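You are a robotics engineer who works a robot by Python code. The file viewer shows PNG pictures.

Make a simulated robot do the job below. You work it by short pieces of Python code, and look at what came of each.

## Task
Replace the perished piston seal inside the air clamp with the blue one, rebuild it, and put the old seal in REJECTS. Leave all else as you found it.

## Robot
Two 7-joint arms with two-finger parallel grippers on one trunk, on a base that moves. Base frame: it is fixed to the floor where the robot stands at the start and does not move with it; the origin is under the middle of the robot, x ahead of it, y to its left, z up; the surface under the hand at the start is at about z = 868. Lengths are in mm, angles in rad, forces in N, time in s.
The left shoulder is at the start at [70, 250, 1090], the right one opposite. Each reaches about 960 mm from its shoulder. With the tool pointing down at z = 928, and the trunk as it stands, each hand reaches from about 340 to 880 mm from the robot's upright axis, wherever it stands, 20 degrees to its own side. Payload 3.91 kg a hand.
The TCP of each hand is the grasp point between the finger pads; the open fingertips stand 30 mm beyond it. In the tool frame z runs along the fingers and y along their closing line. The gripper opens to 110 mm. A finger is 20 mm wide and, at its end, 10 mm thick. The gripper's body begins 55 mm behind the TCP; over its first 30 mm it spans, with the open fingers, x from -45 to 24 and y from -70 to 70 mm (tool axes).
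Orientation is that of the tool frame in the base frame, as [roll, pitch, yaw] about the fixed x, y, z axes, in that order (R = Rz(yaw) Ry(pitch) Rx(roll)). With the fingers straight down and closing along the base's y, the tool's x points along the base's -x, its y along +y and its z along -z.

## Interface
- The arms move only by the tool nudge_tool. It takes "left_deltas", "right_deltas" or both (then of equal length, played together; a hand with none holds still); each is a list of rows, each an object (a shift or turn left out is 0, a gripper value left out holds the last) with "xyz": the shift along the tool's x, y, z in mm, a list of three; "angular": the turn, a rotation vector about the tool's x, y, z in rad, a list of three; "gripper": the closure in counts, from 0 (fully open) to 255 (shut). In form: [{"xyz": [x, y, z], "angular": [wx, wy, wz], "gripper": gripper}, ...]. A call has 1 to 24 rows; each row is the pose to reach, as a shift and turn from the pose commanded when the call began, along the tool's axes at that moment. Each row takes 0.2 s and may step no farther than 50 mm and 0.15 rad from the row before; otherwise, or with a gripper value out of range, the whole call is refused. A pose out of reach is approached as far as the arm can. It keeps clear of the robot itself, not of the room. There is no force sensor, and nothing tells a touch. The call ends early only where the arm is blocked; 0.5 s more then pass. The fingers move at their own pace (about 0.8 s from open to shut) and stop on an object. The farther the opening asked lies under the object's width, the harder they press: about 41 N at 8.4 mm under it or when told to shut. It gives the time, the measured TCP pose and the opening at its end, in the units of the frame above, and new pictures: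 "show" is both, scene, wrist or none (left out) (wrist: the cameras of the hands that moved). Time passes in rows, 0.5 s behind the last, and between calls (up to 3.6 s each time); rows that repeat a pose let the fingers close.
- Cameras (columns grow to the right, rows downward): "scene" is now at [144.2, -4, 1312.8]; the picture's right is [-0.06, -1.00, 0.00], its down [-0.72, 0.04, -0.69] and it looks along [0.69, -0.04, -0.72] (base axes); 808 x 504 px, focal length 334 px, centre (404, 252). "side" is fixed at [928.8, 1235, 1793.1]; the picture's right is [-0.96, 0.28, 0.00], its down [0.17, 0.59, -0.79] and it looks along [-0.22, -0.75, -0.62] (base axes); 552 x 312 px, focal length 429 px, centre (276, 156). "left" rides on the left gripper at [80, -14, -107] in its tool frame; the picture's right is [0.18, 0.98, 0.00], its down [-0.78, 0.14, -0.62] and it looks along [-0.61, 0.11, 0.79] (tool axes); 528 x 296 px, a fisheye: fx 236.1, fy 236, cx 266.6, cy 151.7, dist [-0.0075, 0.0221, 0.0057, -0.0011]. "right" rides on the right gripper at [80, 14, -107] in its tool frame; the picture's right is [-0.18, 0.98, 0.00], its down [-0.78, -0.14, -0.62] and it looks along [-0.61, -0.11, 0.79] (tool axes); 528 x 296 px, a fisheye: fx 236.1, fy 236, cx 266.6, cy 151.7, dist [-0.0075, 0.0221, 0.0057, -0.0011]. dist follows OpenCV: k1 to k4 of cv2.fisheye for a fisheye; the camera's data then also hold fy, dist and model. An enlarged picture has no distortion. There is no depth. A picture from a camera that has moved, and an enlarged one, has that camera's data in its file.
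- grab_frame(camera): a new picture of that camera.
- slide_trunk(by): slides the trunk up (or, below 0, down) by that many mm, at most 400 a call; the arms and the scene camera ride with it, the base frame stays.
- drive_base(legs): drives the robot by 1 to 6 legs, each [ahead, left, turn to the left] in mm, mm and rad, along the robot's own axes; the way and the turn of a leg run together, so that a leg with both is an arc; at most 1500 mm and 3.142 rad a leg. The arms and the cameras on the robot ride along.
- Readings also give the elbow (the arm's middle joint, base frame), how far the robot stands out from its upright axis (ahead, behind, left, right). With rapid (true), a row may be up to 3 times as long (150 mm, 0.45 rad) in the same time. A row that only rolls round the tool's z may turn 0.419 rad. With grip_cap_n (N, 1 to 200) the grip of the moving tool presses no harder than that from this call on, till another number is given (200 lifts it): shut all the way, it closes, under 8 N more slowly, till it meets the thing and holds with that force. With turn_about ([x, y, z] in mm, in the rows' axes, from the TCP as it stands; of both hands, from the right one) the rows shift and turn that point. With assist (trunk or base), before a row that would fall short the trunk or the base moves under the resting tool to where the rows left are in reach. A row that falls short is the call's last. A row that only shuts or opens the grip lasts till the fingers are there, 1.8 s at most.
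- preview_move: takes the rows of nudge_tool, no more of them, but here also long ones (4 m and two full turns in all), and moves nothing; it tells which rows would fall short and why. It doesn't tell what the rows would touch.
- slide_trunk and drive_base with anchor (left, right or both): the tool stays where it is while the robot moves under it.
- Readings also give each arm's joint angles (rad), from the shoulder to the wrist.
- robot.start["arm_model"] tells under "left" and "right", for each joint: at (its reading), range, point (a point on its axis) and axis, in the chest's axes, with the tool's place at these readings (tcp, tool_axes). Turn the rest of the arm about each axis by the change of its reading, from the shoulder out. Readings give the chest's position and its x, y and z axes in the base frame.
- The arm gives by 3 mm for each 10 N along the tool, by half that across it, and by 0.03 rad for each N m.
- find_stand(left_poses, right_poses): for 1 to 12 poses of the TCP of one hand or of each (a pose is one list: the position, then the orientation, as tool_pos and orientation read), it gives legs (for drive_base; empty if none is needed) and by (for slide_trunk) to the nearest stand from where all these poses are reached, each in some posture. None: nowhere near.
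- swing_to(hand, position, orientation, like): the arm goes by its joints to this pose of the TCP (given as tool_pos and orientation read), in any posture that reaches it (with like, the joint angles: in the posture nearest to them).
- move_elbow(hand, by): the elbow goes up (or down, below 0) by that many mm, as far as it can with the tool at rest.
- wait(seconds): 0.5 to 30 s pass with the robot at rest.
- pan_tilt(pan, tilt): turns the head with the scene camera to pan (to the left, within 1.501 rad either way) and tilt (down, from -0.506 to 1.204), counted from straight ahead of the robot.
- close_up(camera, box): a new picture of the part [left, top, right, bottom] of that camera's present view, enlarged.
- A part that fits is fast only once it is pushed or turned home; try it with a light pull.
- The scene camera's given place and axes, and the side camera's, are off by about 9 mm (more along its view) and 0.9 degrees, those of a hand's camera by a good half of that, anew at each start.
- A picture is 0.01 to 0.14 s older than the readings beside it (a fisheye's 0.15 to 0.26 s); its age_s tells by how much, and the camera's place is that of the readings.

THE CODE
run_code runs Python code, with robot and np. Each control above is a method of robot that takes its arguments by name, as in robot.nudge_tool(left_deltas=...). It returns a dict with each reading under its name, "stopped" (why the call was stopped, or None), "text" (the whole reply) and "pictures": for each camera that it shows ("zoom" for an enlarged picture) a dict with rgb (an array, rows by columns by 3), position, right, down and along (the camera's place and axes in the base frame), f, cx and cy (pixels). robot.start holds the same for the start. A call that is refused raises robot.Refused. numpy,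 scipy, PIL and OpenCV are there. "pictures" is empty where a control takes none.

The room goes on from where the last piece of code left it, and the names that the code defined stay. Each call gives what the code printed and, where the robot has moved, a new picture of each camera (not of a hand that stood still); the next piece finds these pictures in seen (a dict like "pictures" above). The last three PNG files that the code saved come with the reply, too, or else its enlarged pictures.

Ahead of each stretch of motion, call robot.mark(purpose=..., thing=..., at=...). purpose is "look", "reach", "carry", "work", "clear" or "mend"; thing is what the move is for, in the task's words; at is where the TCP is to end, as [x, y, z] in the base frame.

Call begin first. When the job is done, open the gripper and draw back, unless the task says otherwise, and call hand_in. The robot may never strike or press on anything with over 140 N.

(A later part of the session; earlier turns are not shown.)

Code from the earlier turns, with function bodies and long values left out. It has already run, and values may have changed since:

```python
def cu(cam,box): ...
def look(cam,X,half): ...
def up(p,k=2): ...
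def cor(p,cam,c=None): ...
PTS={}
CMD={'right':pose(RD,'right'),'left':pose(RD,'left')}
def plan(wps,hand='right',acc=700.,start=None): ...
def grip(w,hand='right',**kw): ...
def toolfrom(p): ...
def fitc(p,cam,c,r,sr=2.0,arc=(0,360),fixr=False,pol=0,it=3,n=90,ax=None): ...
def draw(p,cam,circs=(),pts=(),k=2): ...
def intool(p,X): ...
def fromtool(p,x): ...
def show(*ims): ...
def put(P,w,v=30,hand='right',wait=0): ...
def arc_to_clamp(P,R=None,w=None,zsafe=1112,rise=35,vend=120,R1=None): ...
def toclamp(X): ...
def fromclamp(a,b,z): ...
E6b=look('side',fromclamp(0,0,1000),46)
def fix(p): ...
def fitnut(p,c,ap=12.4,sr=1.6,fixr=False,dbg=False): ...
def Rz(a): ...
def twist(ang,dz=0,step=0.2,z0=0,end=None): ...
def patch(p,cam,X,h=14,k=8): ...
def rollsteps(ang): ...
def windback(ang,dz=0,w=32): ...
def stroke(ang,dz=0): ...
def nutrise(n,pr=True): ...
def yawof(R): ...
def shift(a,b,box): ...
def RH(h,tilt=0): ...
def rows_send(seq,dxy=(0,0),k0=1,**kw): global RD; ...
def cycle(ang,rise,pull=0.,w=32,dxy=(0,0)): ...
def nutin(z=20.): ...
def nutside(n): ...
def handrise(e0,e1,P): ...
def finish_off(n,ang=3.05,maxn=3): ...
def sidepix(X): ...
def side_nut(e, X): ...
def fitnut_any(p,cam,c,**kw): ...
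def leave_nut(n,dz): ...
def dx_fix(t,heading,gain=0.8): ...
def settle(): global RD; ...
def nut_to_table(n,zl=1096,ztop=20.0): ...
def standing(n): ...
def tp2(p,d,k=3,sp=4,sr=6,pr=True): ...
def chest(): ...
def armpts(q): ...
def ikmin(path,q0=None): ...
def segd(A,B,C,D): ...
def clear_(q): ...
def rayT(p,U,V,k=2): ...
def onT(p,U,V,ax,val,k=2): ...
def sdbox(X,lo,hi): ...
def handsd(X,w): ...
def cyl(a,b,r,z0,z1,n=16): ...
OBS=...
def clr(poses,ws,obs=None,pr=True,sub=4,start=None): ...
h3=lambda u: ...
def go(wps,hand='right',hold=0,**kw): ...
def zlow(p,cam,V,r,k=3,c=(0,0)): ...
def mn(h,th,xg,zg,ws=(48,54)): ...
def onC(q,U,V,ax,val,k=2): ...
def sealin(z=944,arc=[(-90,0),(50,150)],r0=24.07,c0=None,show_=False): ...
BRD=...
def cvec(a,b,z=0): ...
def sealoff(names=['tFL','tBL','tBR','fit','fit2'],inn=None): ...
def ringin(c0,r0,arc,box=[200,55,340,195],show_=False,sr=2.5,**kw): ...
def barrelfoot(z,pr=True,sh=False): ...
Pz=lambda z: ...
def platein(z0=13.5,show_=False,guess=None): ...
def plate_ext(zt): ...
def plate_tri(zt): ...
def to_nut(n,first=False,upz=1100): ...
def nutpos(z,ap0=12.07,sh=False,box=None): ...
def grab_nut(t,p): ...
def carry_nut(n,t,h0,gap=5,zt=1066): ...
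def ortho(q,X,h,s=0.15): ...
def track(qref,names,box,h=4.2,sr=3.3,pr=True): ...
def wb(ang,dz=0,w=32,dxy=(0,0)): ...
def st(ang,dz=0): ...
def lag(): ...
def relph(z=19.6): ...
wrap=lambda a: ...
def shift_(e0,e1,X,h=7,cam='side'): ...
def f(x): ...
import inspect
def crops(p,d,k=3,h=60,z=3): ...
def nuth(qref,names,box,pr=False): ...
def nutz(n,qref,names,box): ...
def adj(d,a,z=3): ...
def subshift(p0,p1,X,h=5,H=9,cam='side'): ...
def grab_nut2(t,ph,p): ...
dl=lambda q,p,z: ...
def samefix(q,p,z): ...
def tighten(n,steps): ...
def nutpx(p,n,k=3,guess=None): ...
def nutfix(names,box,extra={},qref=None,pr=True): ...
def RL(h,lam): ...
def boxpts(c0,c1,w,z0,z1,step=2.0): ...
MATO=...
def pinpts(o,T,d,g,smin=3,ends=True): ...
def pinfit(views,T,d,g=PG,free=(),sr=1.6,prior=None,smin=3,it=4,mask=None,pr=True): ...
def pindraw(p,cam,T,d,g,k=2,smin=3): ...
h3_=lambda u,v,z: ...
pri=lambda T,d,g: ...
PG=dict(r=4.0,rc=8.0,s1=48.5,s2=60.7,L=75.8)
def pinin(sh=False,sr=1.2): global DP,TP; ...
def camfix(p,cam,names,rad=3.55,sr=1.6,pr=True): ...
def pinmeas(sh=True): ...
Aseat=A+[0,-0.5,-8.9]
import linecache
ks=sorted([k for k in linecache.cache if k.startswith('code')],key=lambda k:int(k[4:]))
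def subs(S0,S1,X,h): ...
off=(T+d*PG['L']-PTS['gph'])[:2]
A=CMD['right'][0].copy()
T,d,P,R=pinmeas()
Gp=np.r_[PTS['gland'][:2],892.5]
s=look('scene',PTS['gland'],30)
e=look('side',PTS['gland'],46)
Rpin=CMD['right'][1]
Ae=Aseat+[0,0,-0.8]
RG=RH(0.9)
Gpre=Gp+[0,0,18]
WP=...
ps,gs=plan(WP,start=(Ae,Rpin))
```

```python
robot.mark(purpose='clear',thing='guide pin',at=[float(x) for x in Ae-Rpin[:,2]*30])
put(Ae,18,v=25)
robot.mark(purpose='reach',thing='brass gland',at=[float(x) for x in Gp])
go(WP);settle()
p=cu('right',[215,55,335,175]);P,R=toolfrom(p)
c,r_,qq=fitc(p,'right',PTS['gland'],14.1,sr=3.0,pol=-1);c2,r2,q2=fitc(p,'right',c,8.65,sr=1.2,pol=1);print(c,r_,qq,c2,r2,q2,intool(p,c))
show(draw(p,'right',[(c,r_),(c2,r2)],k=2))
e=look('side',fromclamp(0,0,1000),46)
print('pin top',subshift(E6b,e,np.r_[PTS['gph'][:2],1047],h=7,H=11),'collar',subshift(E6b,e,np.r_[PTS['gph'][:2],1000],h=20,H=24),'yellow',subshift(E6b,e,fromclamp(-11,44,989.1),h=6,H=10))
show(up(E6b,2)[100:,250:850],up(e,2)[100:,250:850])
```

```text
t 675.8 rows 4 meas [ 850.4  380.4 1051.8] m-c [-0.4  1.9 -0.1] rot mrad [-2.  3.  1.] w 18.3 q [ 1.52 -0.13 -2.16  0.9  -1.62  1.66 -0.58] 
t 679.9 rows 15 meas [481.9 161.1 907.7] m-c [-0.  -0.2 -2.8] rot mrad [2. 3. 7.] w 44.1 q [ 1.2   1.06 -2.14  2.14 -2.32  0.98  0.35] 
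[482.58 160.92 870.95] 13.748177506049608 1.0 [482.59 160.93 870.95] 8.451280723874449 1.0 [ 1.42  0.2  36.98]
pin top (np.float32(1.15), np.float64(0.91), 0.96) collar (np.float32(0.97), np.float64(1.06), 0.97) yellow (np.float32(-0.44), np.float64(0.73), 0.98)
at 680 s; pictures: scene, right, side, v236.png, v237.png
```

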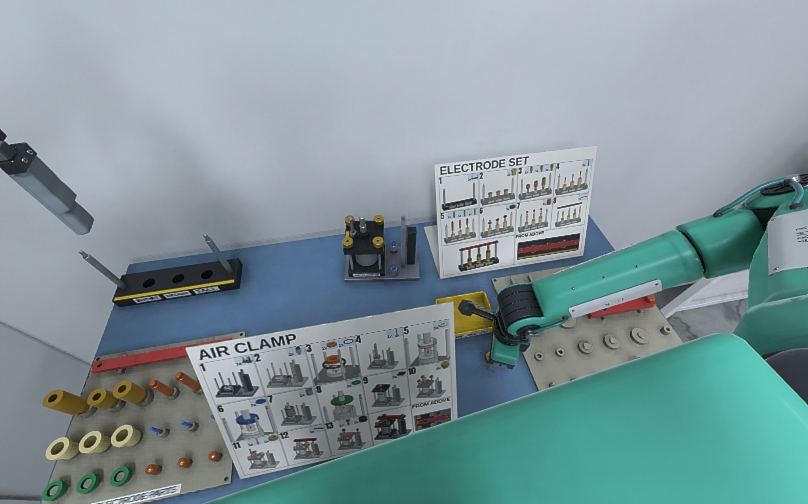

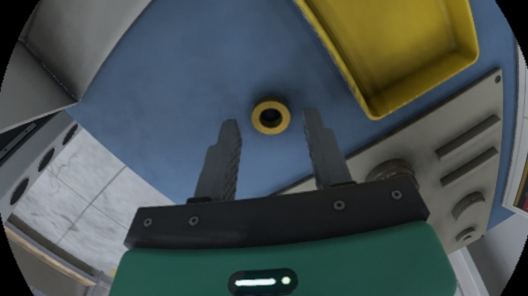

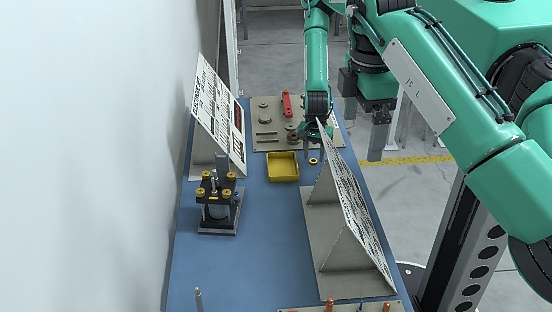

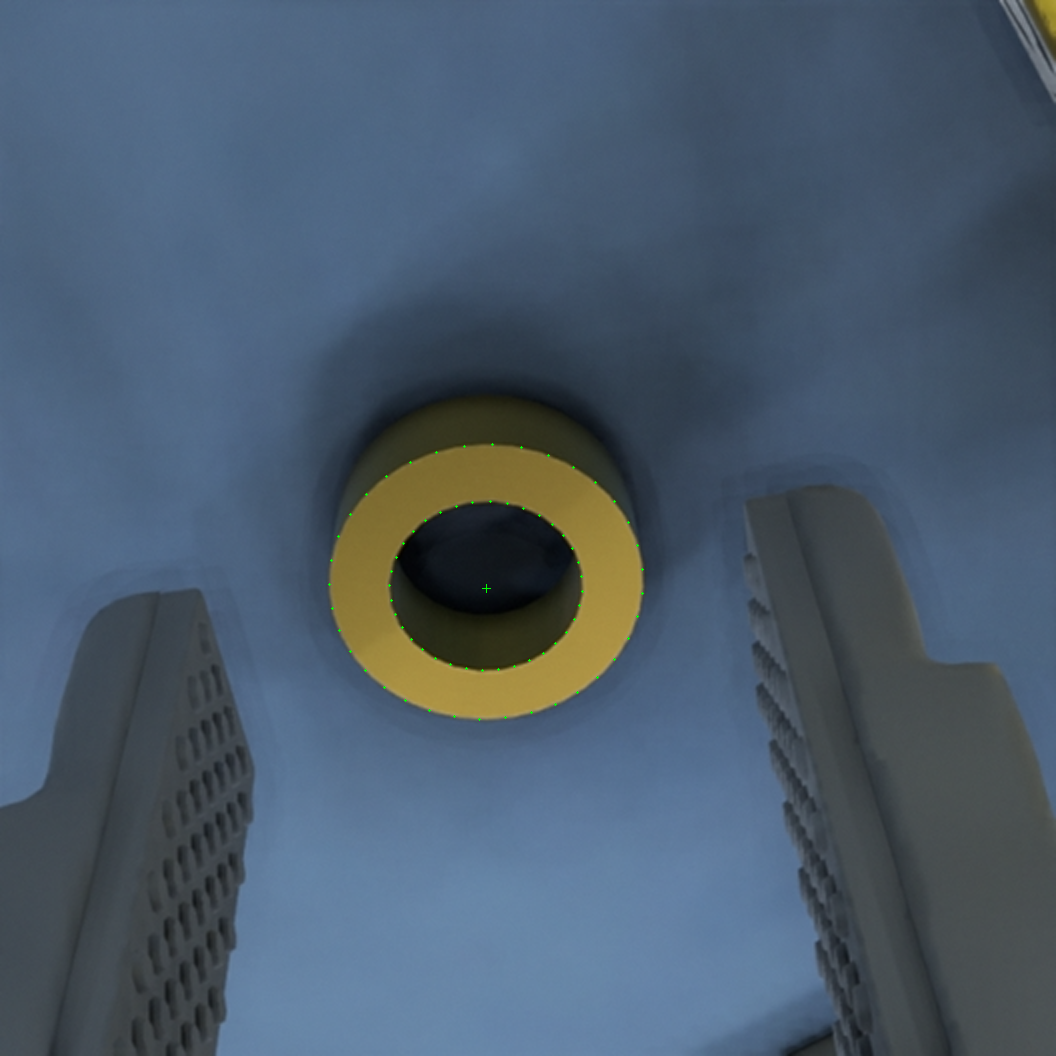

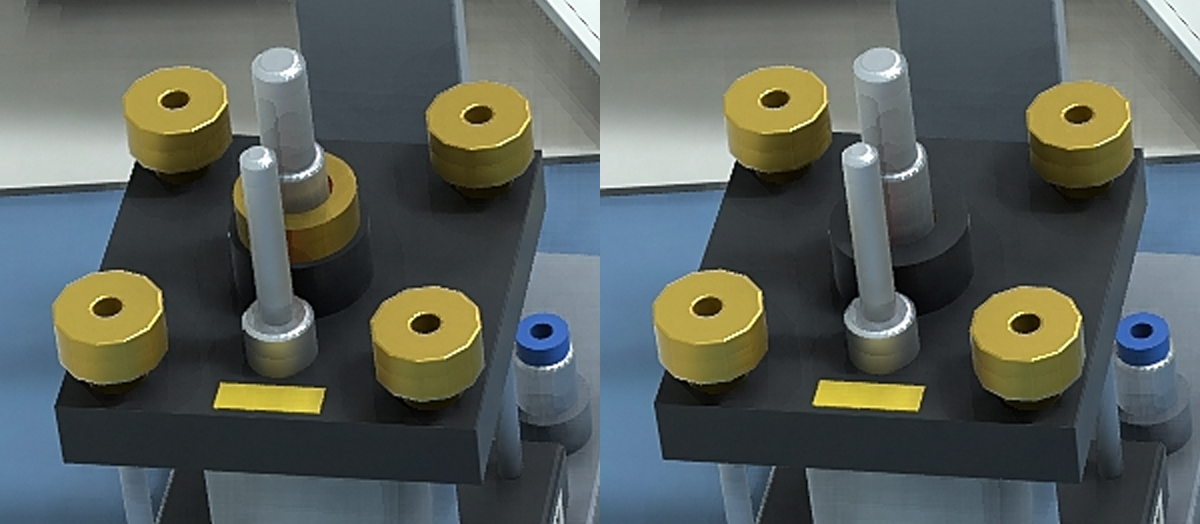

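```python
go([dict(P=CMD['right'][0]+[0,0,-17.5],v=70)]);settle()
def glandin(z,sh=False):
    p=cu('right',[215,55,335,175]);o=cor(p,'right')['position']
    c,r_,qq=fitc(p,'right',fromtool(p,[0,0,z]),14.0,sr=2.0,pol=-1);c2,r2,q2=fitc(p,'right',c,8.6*r_/14,sr=1.0,pol=1)
    t1=intool(p,o+(c-o)*14/r_);t2=intool(p,o+(c2-o)*8.606/r2);print('   gland by OD',t1.round(2),round(qq,2),'by bore',t2.round(2),round(q2,2))
    if sh: show(draw(p,'right',[(c,r_),(c2,r2)],k=2))
    return t1,t2,p
t1,t2,p=glandin(22,True)
```

```text
t 681.2 rows 2 meas [481.4 162.3 890.3] m-c [-0.5  1.  -2.7] rot mrad [1. 5. 7.] w 44.1 q [ 1.16  1.04 -2.14  2.1  -2.34  0.96  0.36] 
   gland by OD [-1.03 -0.23 23.27] 1.0 by bore [-0.98 -0.23 23.18] 1.0
at 682 s; pictures: scene, right, side, v238.png
```

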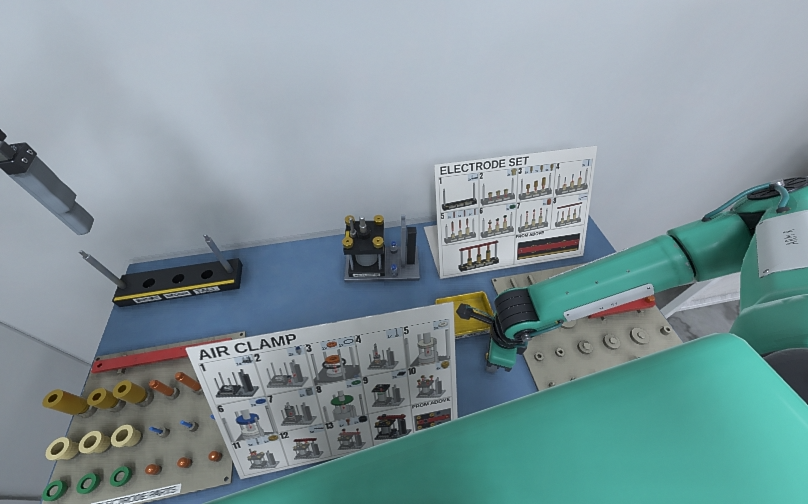

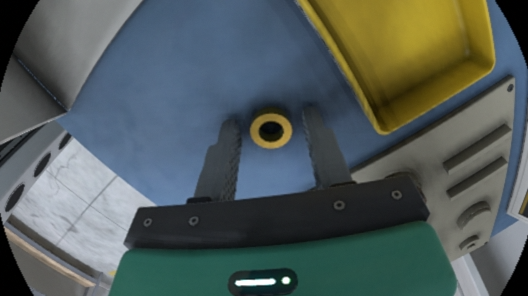

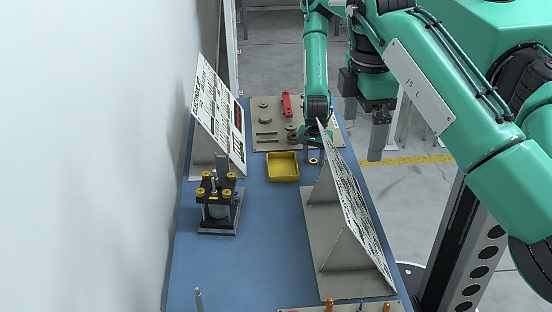

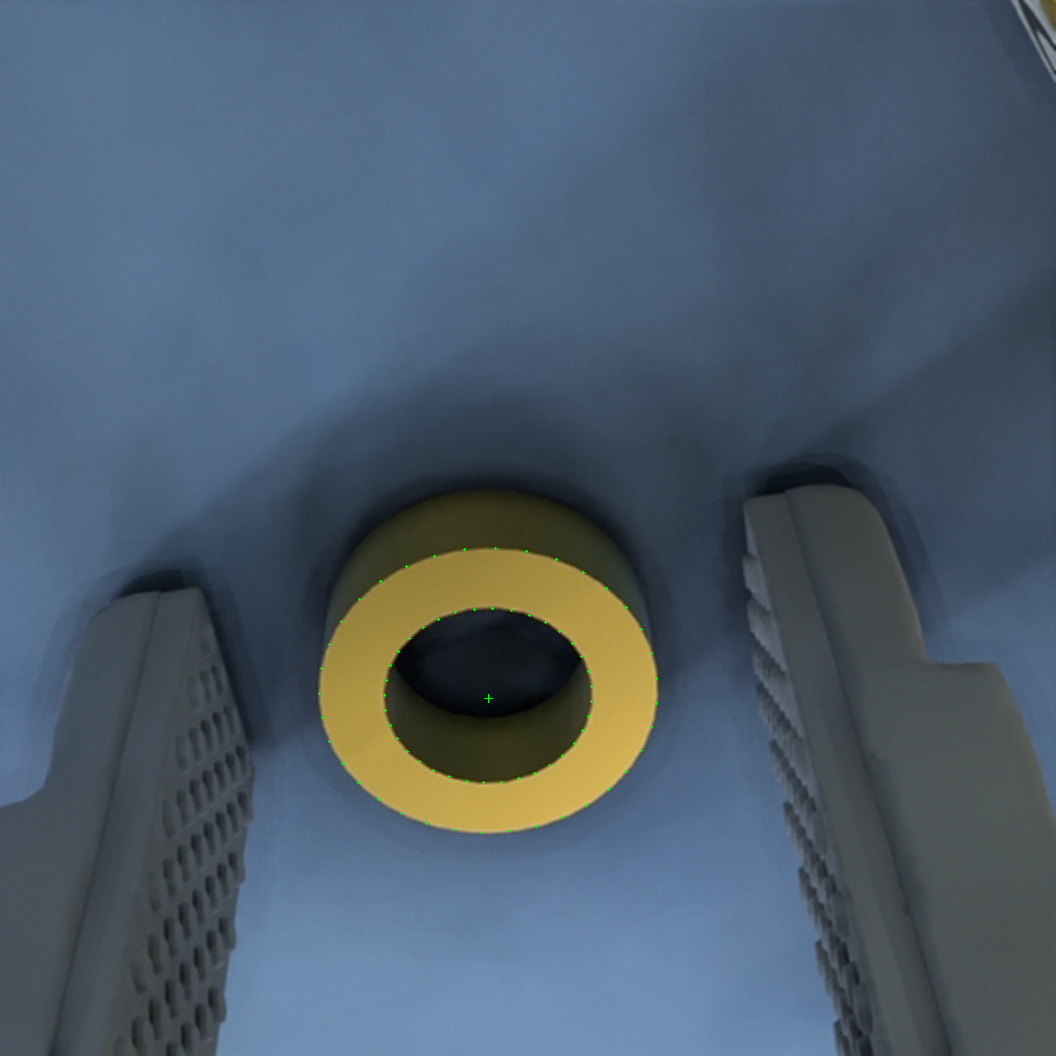

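```python
grip(0);settle();t1,t2,p=glandin(23.2,True);TG=(t1+t2)/2
cb,rb,qb=fitc(p,'right',fromtool(p,TG+[0,0,10]),14,sr=0.8,arc=(5,100),fixr=True);print('bottom rim',intool(p,cb),qb)
RGf=RH(1.2);GB=TG+[0,0,10]
Eg=np.r_[PTS['rod2'][:2],1053+7]-RGf@GB-[0,1.2,0.5];print(Eg)
A=CMD['right'][0]
WP=[dict(P=A+[0,0,70],b=45,v=170),dict(P=[640,200,1075],R=RH(1.0),b=100),dict(P=np.r_[Eg[:2]+[-45,-15],1116],R=RGf,b=35),dict(P=np.r_[Eg[:2],1114],b=12,v=140),dict(P=Eg,v=70)]
ps,gs=plan(WP);print(len(ps));o=clr(ps,28,{**OBS,**BRD,**MATO},start=CMD['right']);print([toclamp(P+R@GB).round(0).tolist() for P,R in ps])
```

```text
t 682.5 rows 1 meas [482.3 160.4 892. ] m-c [ 0.4 -0.9 -1. ] rot mrad [-0. -0.  6.] w 26.9 q [ 1.16  1.04 -2.14  2.11 -2.35  0.96  0.37] 
   gland by OD [-1.32 -0.12 23.44] 0.84 by bore [-1.24 -0.12 23.34] 1.0
bottom rim [-1.38 -0.12 33.39] 1.0
[ 839.89  336.06 1092.89]
14
{'rod': (12.6, 'tip', 13), 'fork': (43.1, 'tip', 9), 'tFL': (55.5, 'tip', 13), 'tBL': (55.6, 'tip', 13), 'tFR': (55.5, 'tip', 13), 'tBR': (55.4, 'tip', 13), 'plate': (73.9, 'tip', 13), 'gpin': (22.1, 'tip', 13), 'elb': (111.4, 'body', 8), 'airb': (40.7, 'body', 5), 'wall': (84.6, 'body', 13), 'airs': (71.5, 'cam', 3), 'rail': (121.5, 'wrist', 0), 'rail2': (157.4, 'body', 0), 'tray': (29.9, 'fing', 0), 'old': (80.4, 'body', 0)}
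[[-272.0, -293.0, 873.0], [-270.0, -291.0, 907.0], [-254.0, -280.0, 942.0], [-224.0, -260.0, 970.0], [-192.0, -237.0, 996.0], [-161.0, -211.0, 1019.0], [-133.0, -180.0, 1039.0], [-106.0, -145.0, 1054.0], [-82.0, -106.0, 1064.0], [-58.0, -67.0, 1074.0], [-34.0, -32.0, 1081.0], [-11.0, -11.0, 1081.0], [-0.0, -2.0, 1070.0], [0.0, -2.0, 1060.0]]
at 683 s; pictures: scene, right, side, v239.png
```

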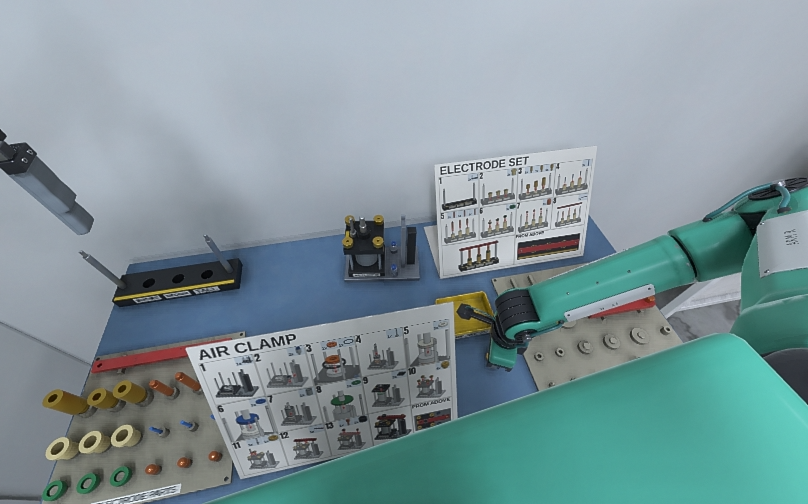

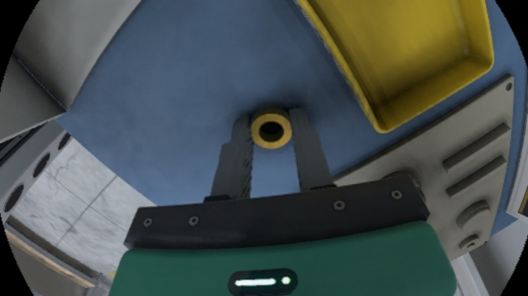

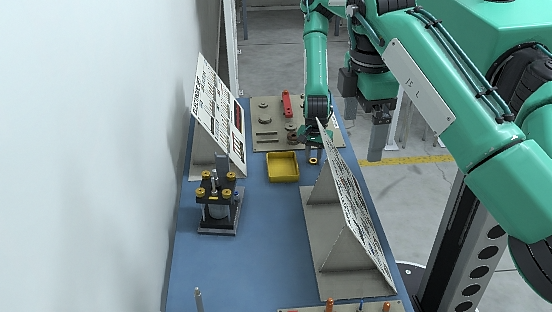

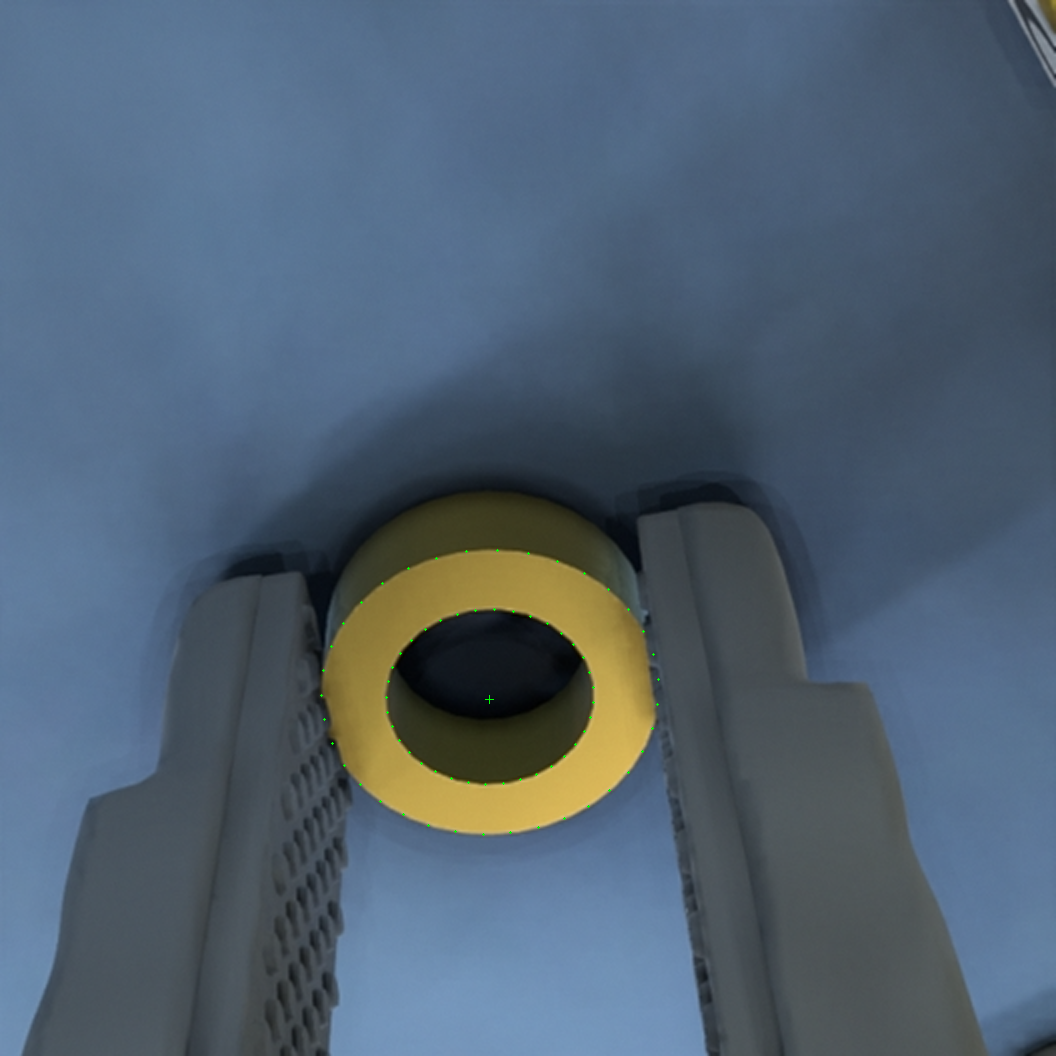

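```python
robot.mark(purpose='carry',thing='brass gland',at=[float(x) for x in np.r_[Eg[:2],1039.2]])
go(WP);settle()
BG=[170,0,370,200]
q,P,R,pp=nutfix(['nFL2','nBL2','nBR2','nFR2'],BG)
t1,t2,p=glandin(23.4);TG=(t1+t2)/2;GB=TG+[0,0,10]
print('gland bottom - rod top',(P+R@GB-PTS['rod2']).round(2))
show(draw(q,'right',[(PTS['rod2'],4.5),(np.r_[PTS['rod2'][:2],1025],8),(np.r_[PTS['gph'][:2],1049],3)],k=3))
s=look('scene',PTS['rod2'],40);sq=camfix(s,'scene',['nFL2','nFR2','nBR2'],pr=False);e=look('side',PTS['rod2']-[0,0,20],46)
show(draw(sq,'scene',[(P+R@TG,14),(PTS['rod2'],4.5)],k=1),up(e,1))
```

```text
t 686.9 rows 14 meas [ 838.5  338.4 1092.4] m-c [-1.4  2.3 -0.5] rot mrad [-2. -4. -1.] w 26.9 q [ 1.54  0.36 -1.83  1.34 -1.54  1.3  -0.32] 
true [ 838.68  337.4  1092.89] [  -1.46    0.59 1092.89] true-cmd [-1.21  1.34  0.  ] rot [-1.2 -1.6 -1.8] rms 0.41
{'nFL2': [0.4, 0.0], 'nBL2': [0.1, -0.5], 'nBR2': [-0.6, 0.6]}
   gland by OD [-1.32 -0.13 23.47] 0.86 by bore [-1.07 -0.1  23.08] 1.0
gland bottom - rod top [-1.12  0.18  6.62]
at 687 s; pictures: scene, right, side, v240.png, v241.png
```

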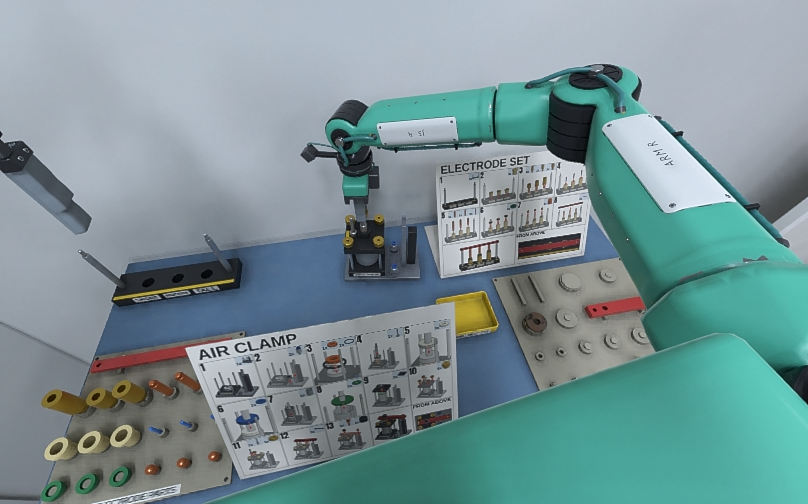

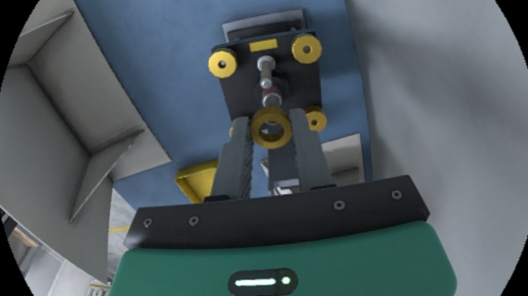

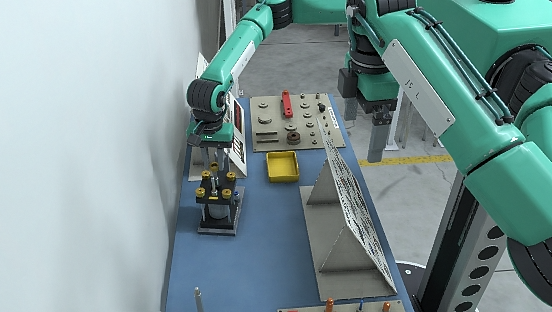

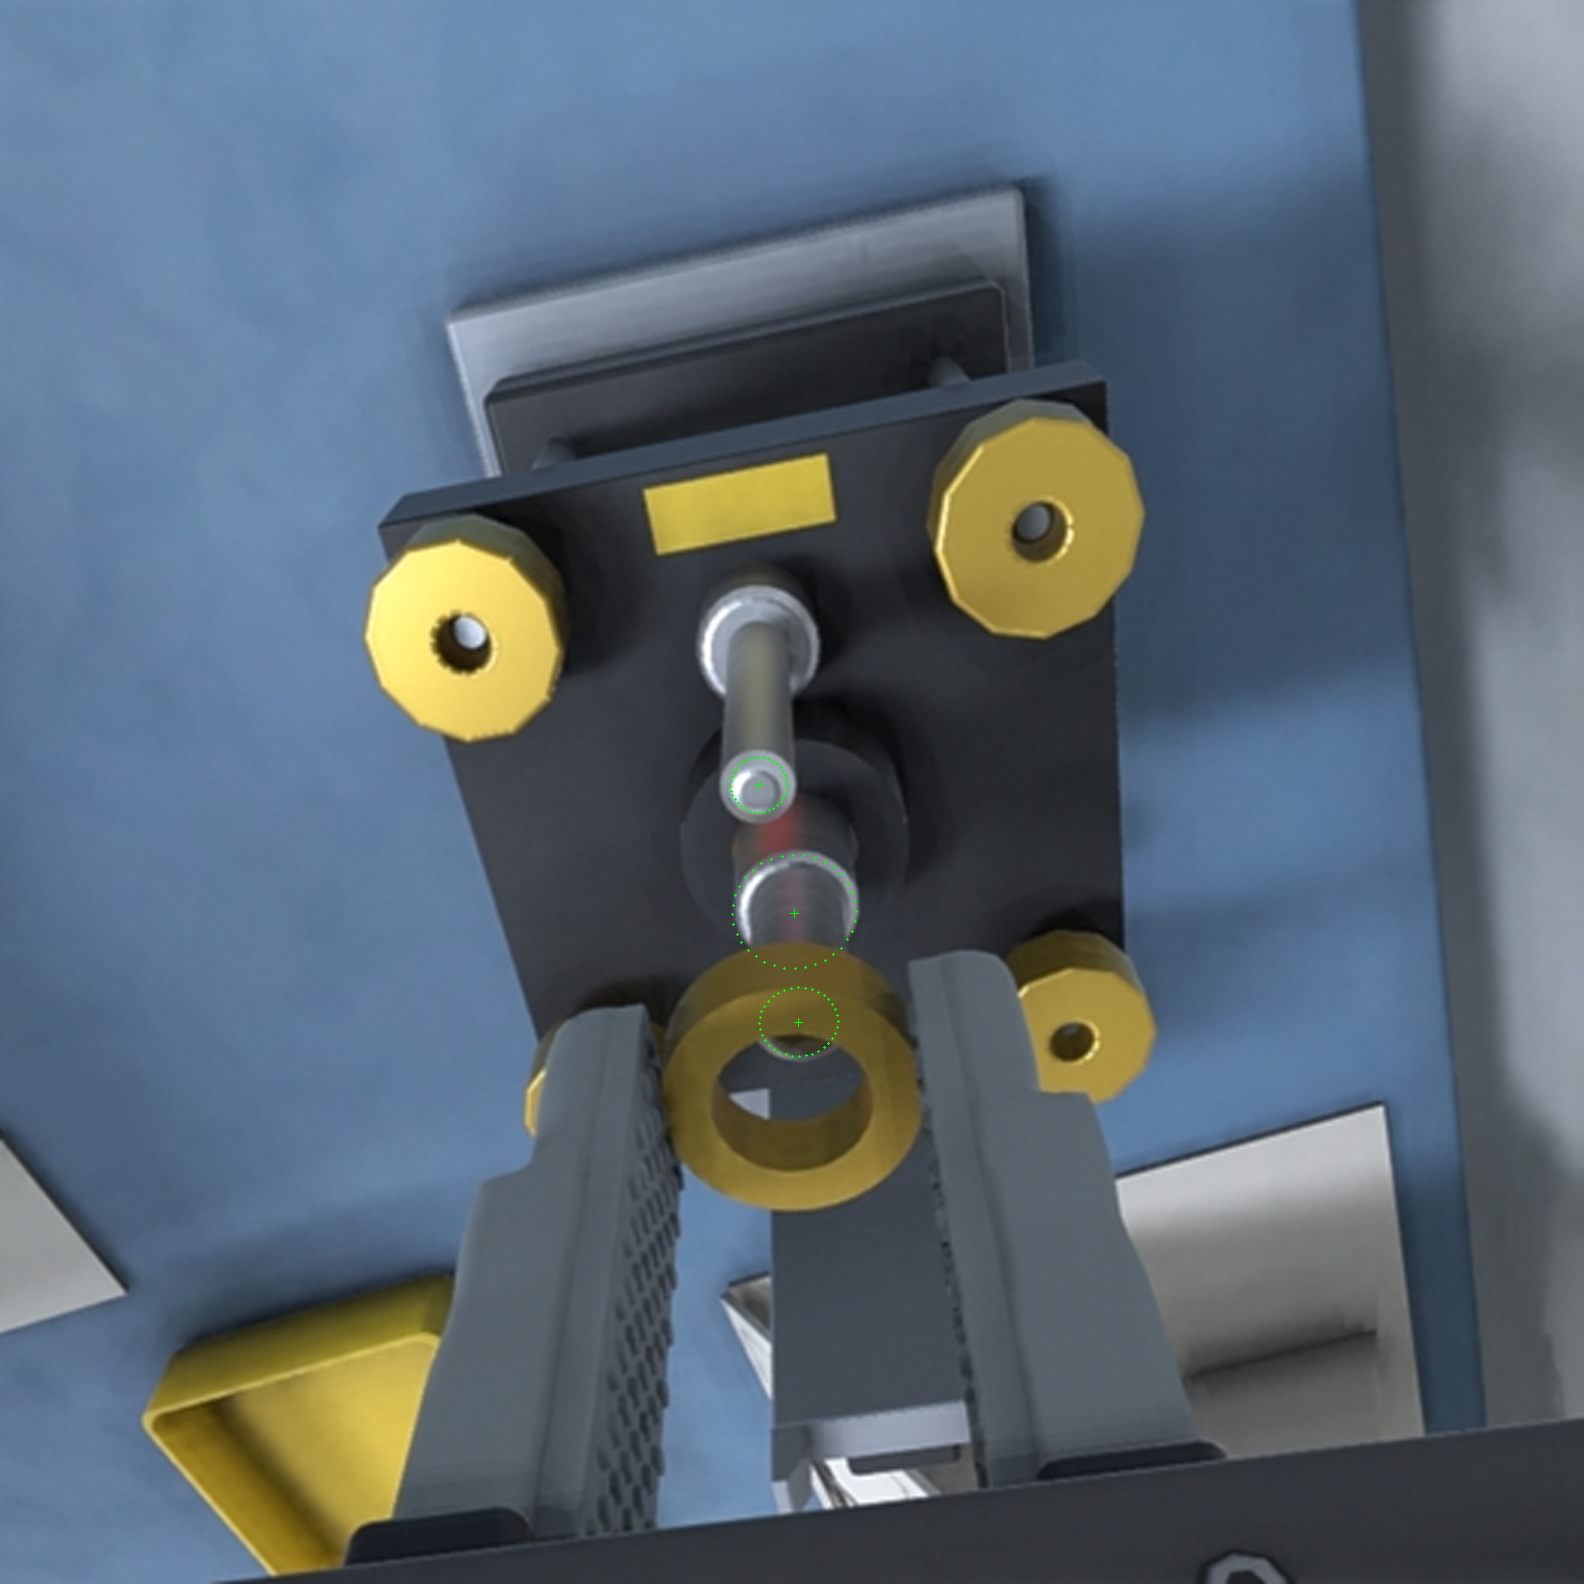

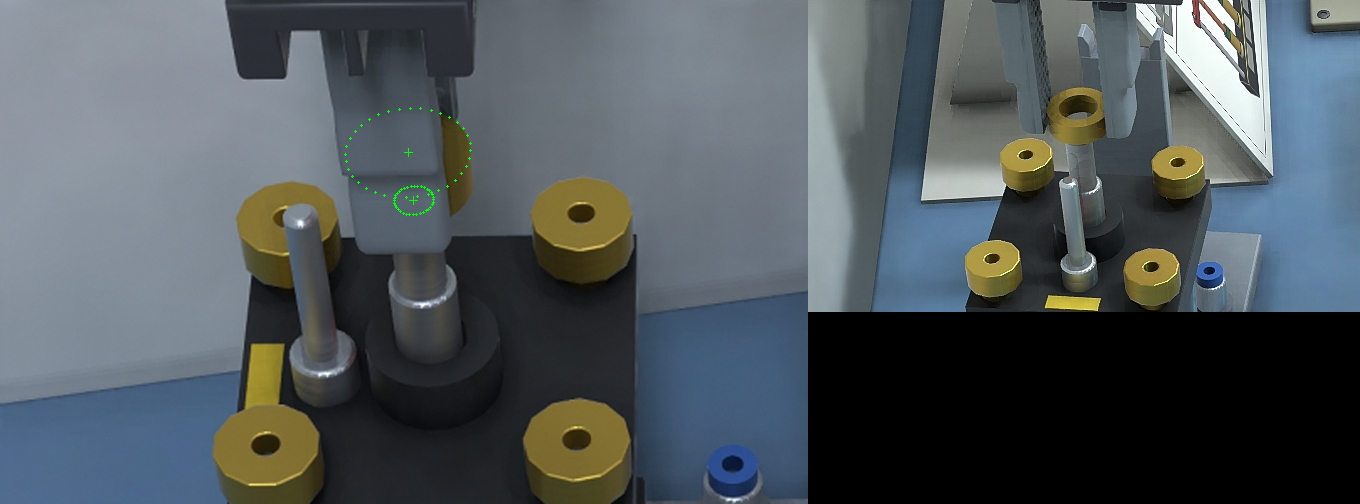

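```python
A=CMD['right'][0]
go([dict(P=A+[1.15,-0.25,-5],v=40,b=3),dict(P=A+[1.15,-0.25,-30.4],v=60)]);settle()
q,P,R,pp=nutfix(['nFL2','nBL2','nBR2','nFR2'],BG)
c,r_,qq=fitc(q,'right',PTS['rod2'],4.55,sr=1.2,pol=-1);print('rod top',c.round(2),r_,qq)
print('gland bottom',(P+R@GB-np.r_[PTS['rod2'][:2],1026]).round(2))
z=samefix(q,pp,cu('right',[225,65,320,160]))
show(draw(z,'right',[(c,r_),(np.r_[PTS['rod2'][:2],1024.6],8),(np.r_[PTS['rod2'][:2],1039],6),(P+R@TG,8.6)],k=2))
s=look('scene',PTS['rod2'],40);sq=camfix(s,'scene',['nFL2','nFR2','nBR2'],pr=False);e=look('side',PTS['rod2']-[0,0,20],46)
show(draw(sq,'scene',[(P+R@TG,14),(np.r_[PTS['rod2'][:2],1010],8)],k=1),up(e,1))
```

```text
t 688.5 rows 4 meas [ 840.3  337.5 1061.1] m-c [-0.7  1.7 -1.4] rot mrad [-3. -3. -1.] w 26.9 q [ 1.5   0.34 -1.84  1.3  -1.57  1.26 -0.34] 
true [ 840.58  336.78 1063.31] [   0.55    0.7  1063.31] true-cmd [-0.45  0.97  0.82] rot [-0.9 -4.2  1.7] rms 0.06
{'nFL2': [-0.0, -0.1], 'nBL2': [0.0, 0.1]}
rod top [ 839.15  335.8  1053.  ] 4.120098822935913 0.6777777777777778
gland bottom [ 0.87 -0.43  4.03]
at 689 s; pictures: scene, right, side, v242.png, v243.png
```

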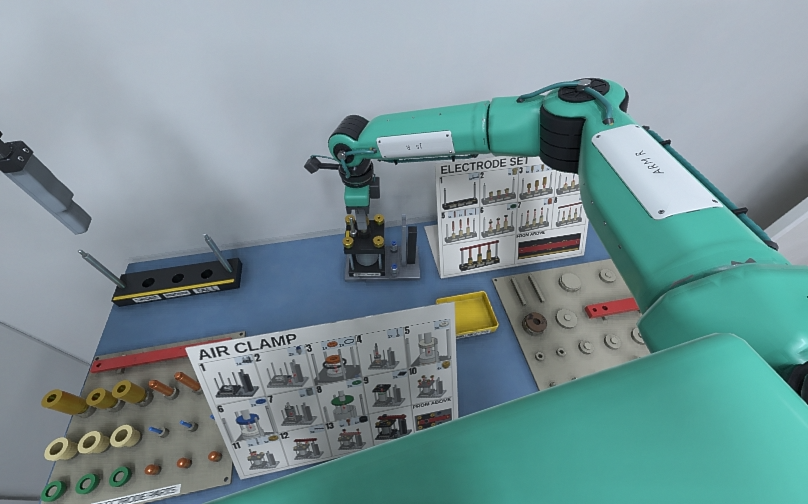

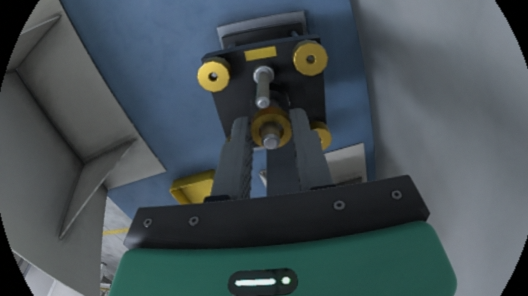

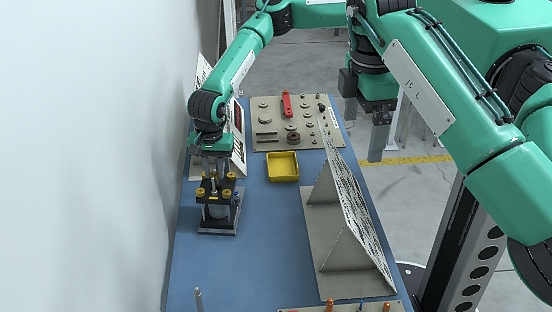

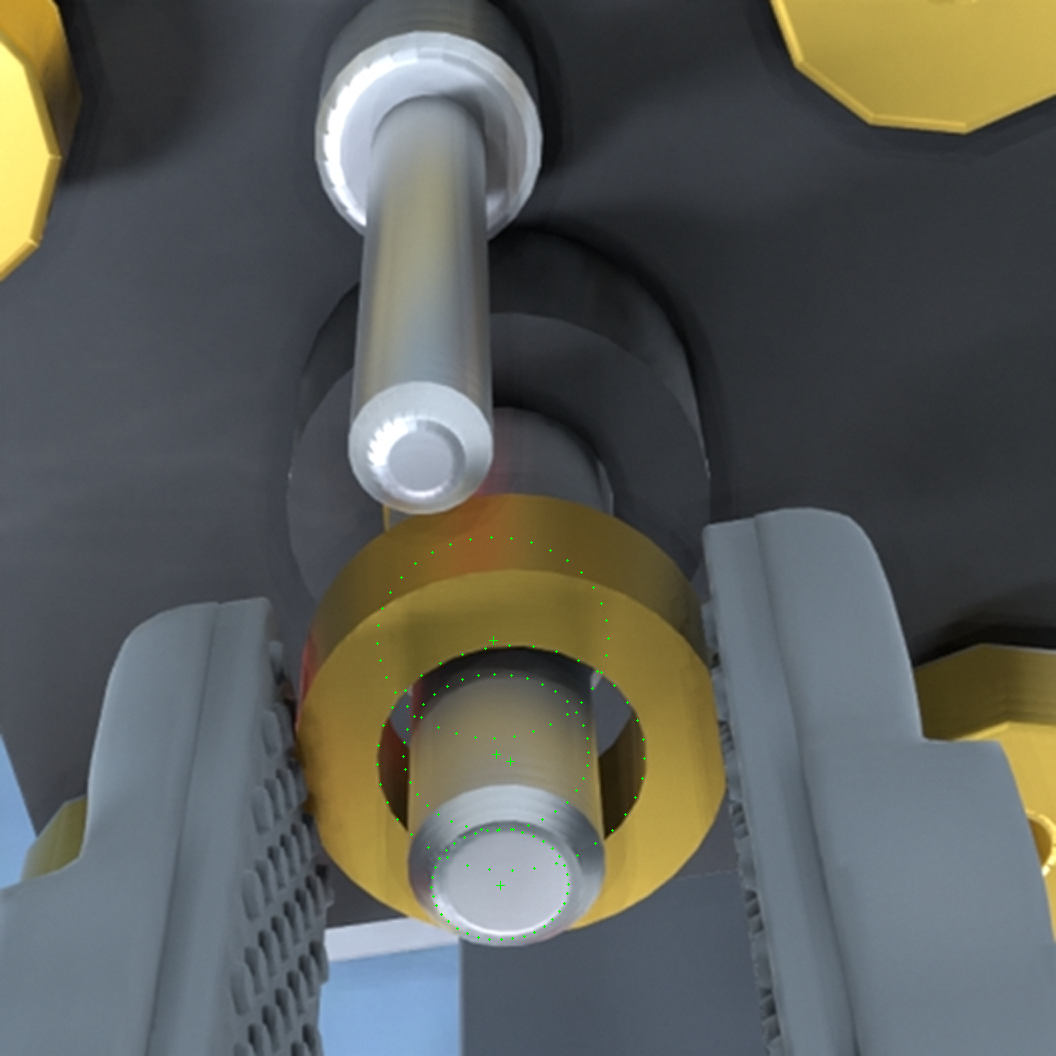

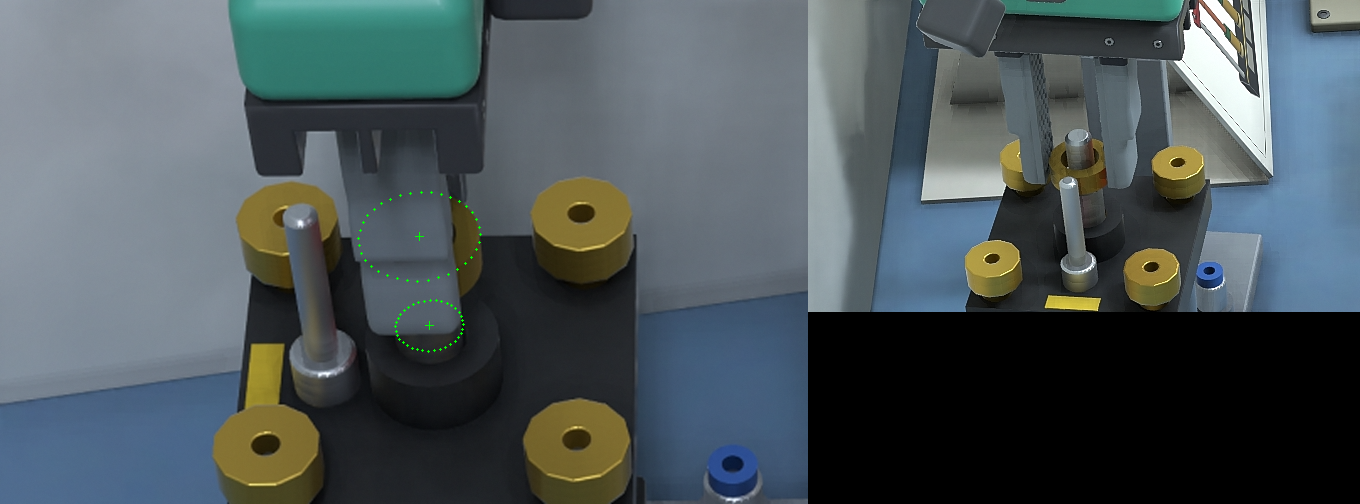

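```python
A=CMD['right'][0];dxy=np.array([-0.45,0.2,0])
go([dict(P=A+dxy+[0,0,-2.2],v=15,b=1),dict(P=A+dxy+[0,0,-7],v=18,b=2),dict(P=A+dxy+[0,0,-21],v=45,b=2),dict(P=A+dxy+[0,0,-25.5],v=18)]);settle()
q,P,R,pp=nutfix(['nFL2','nBL2','nBR2','nFR2'],BG)
print('gland top',(P+R@TG).round(2),'true-cmd',(P-CMD['right'][0]).round(2))
z=samefix(q,pp,cu('right',[225,65,320,160]))
show(draw(z,'right',[(P+R@TG,14)],k=2))
e=look('side',fromclamp(0,0,1000),46);show(up(E6b,2)[100:,250:850],up(e,2)[100:,250:850])
```

```text
t 690.5 rows 6 meas [ 840.6  338.4 1036.9] m-c [ 0.   2.4 -0.1] rot mrad [-2. -4. -1.] w 26.9 q [ 1.46  0.33 -1.85  1.27 -1.59  1.23 -0.35] 
true [ 841.05  337.67 1038.74] [   0.66    1.7  1038.74] true-cmd [0.46 1.66 1.75] rot [-0.2 -2.1  1. ] rms 0.05
{'nFL2': [-0.0, -0.1], 'nBL2': [0.0, 0.1]}
gland top [ 840.56  336.6  1015.46] true-cmd [0.46 1.66 1.75]
at 691 s; pictures: scene, right, side, v244.png, v245.png
```

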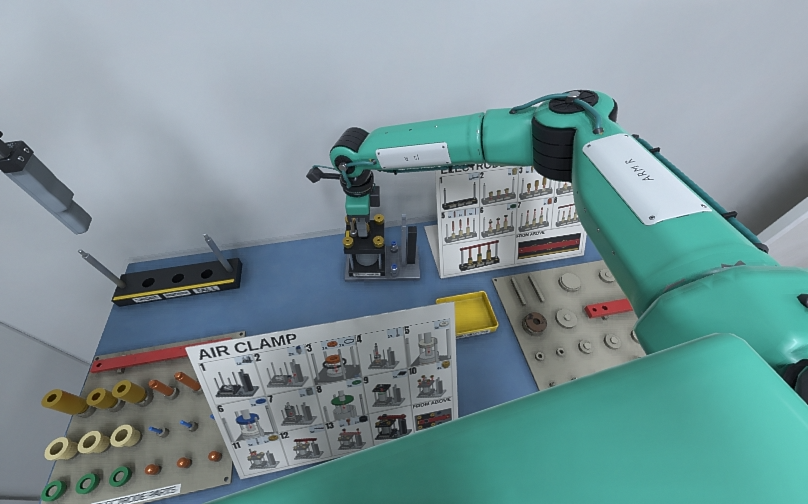

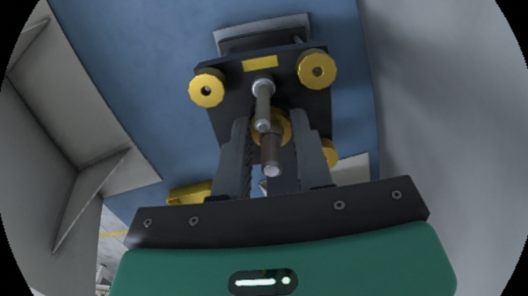

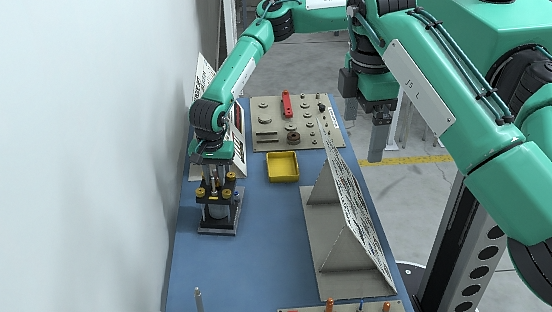

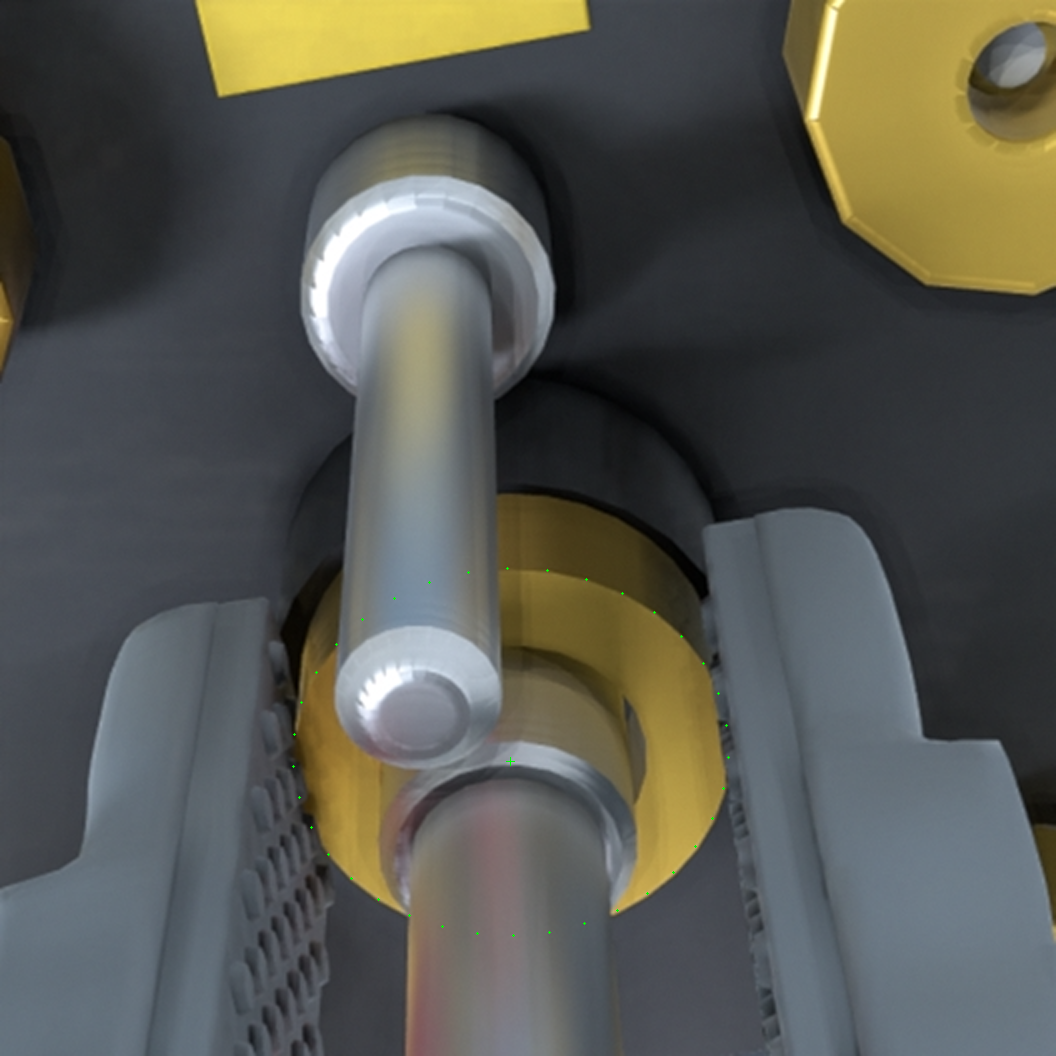

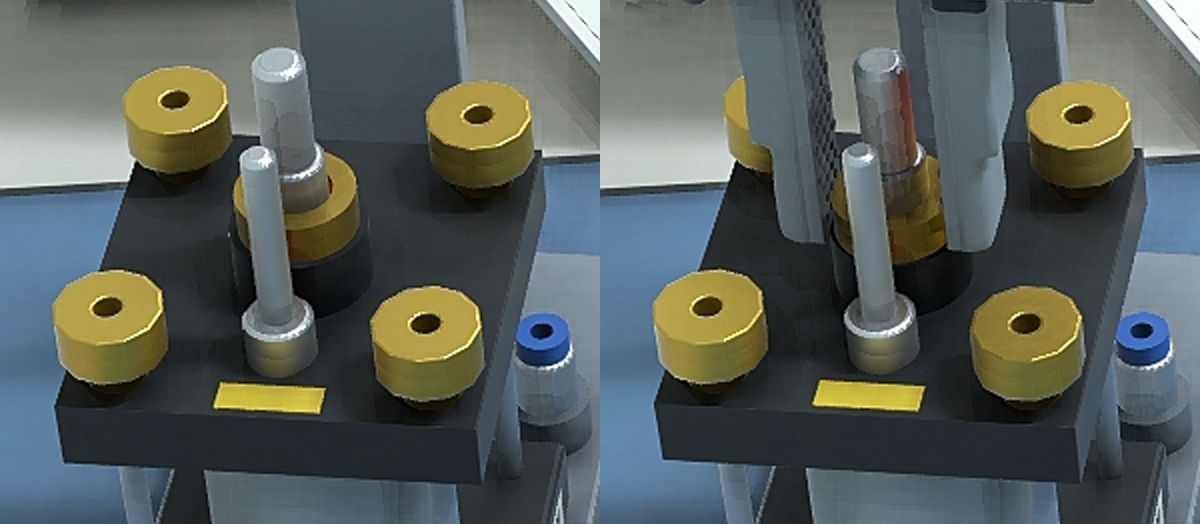

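```python
A=CMD['right'][0].copy();Ag=A+[-0.85,-0.6,0.9]
robot.mark(purpose='work',thing='brass gland',at=[float(x) for x in Ag])
go([dict(P=Ag,v=8,b=0.2),dict(P=Ag+[0,0,-4.5],v=14)]);settle()
q,P,R,pp=nutfix(['nFL2','nBL2','nBR2','nFR2'],BG)
print('gland top',(P+R@TG).round(2),toclamp(P+R@TG).round(2),'true-cmd',(P-CMD['right'][0]).round(2))
z=samefix(q,pp,cu('right',[225,65,320,160]))
show(draw(z,'right',[(P+R@TG,14)],k=2))
```

```text
t 692.0 rows 4 meas [ 840.5  338.3 1036.9] m-c [0.8 2.9 3.5] rot mrad [-2. -4. -1.] w 26.9 q [ 1.46  0.33 -1.85  1.27 -1.59  1.23 -0.35] 
true [ 840.89  337.55 1038.66] [   0.56    1.53 1038.66] true-cmd [1.15 2.14 5.27] rot [ 0.2 -2.6  1. ] rms 0.07
{'nFL2': [-0.0, -0.1], 'nBL2': [0.0, 0.1]}
gland top [ 840.41  336.48 1015.38] [   0.49    0.36 1015.38] true-cmd [1.15 2.14 5.27]
at 693 s; pictures: scene, side, v246.png
```

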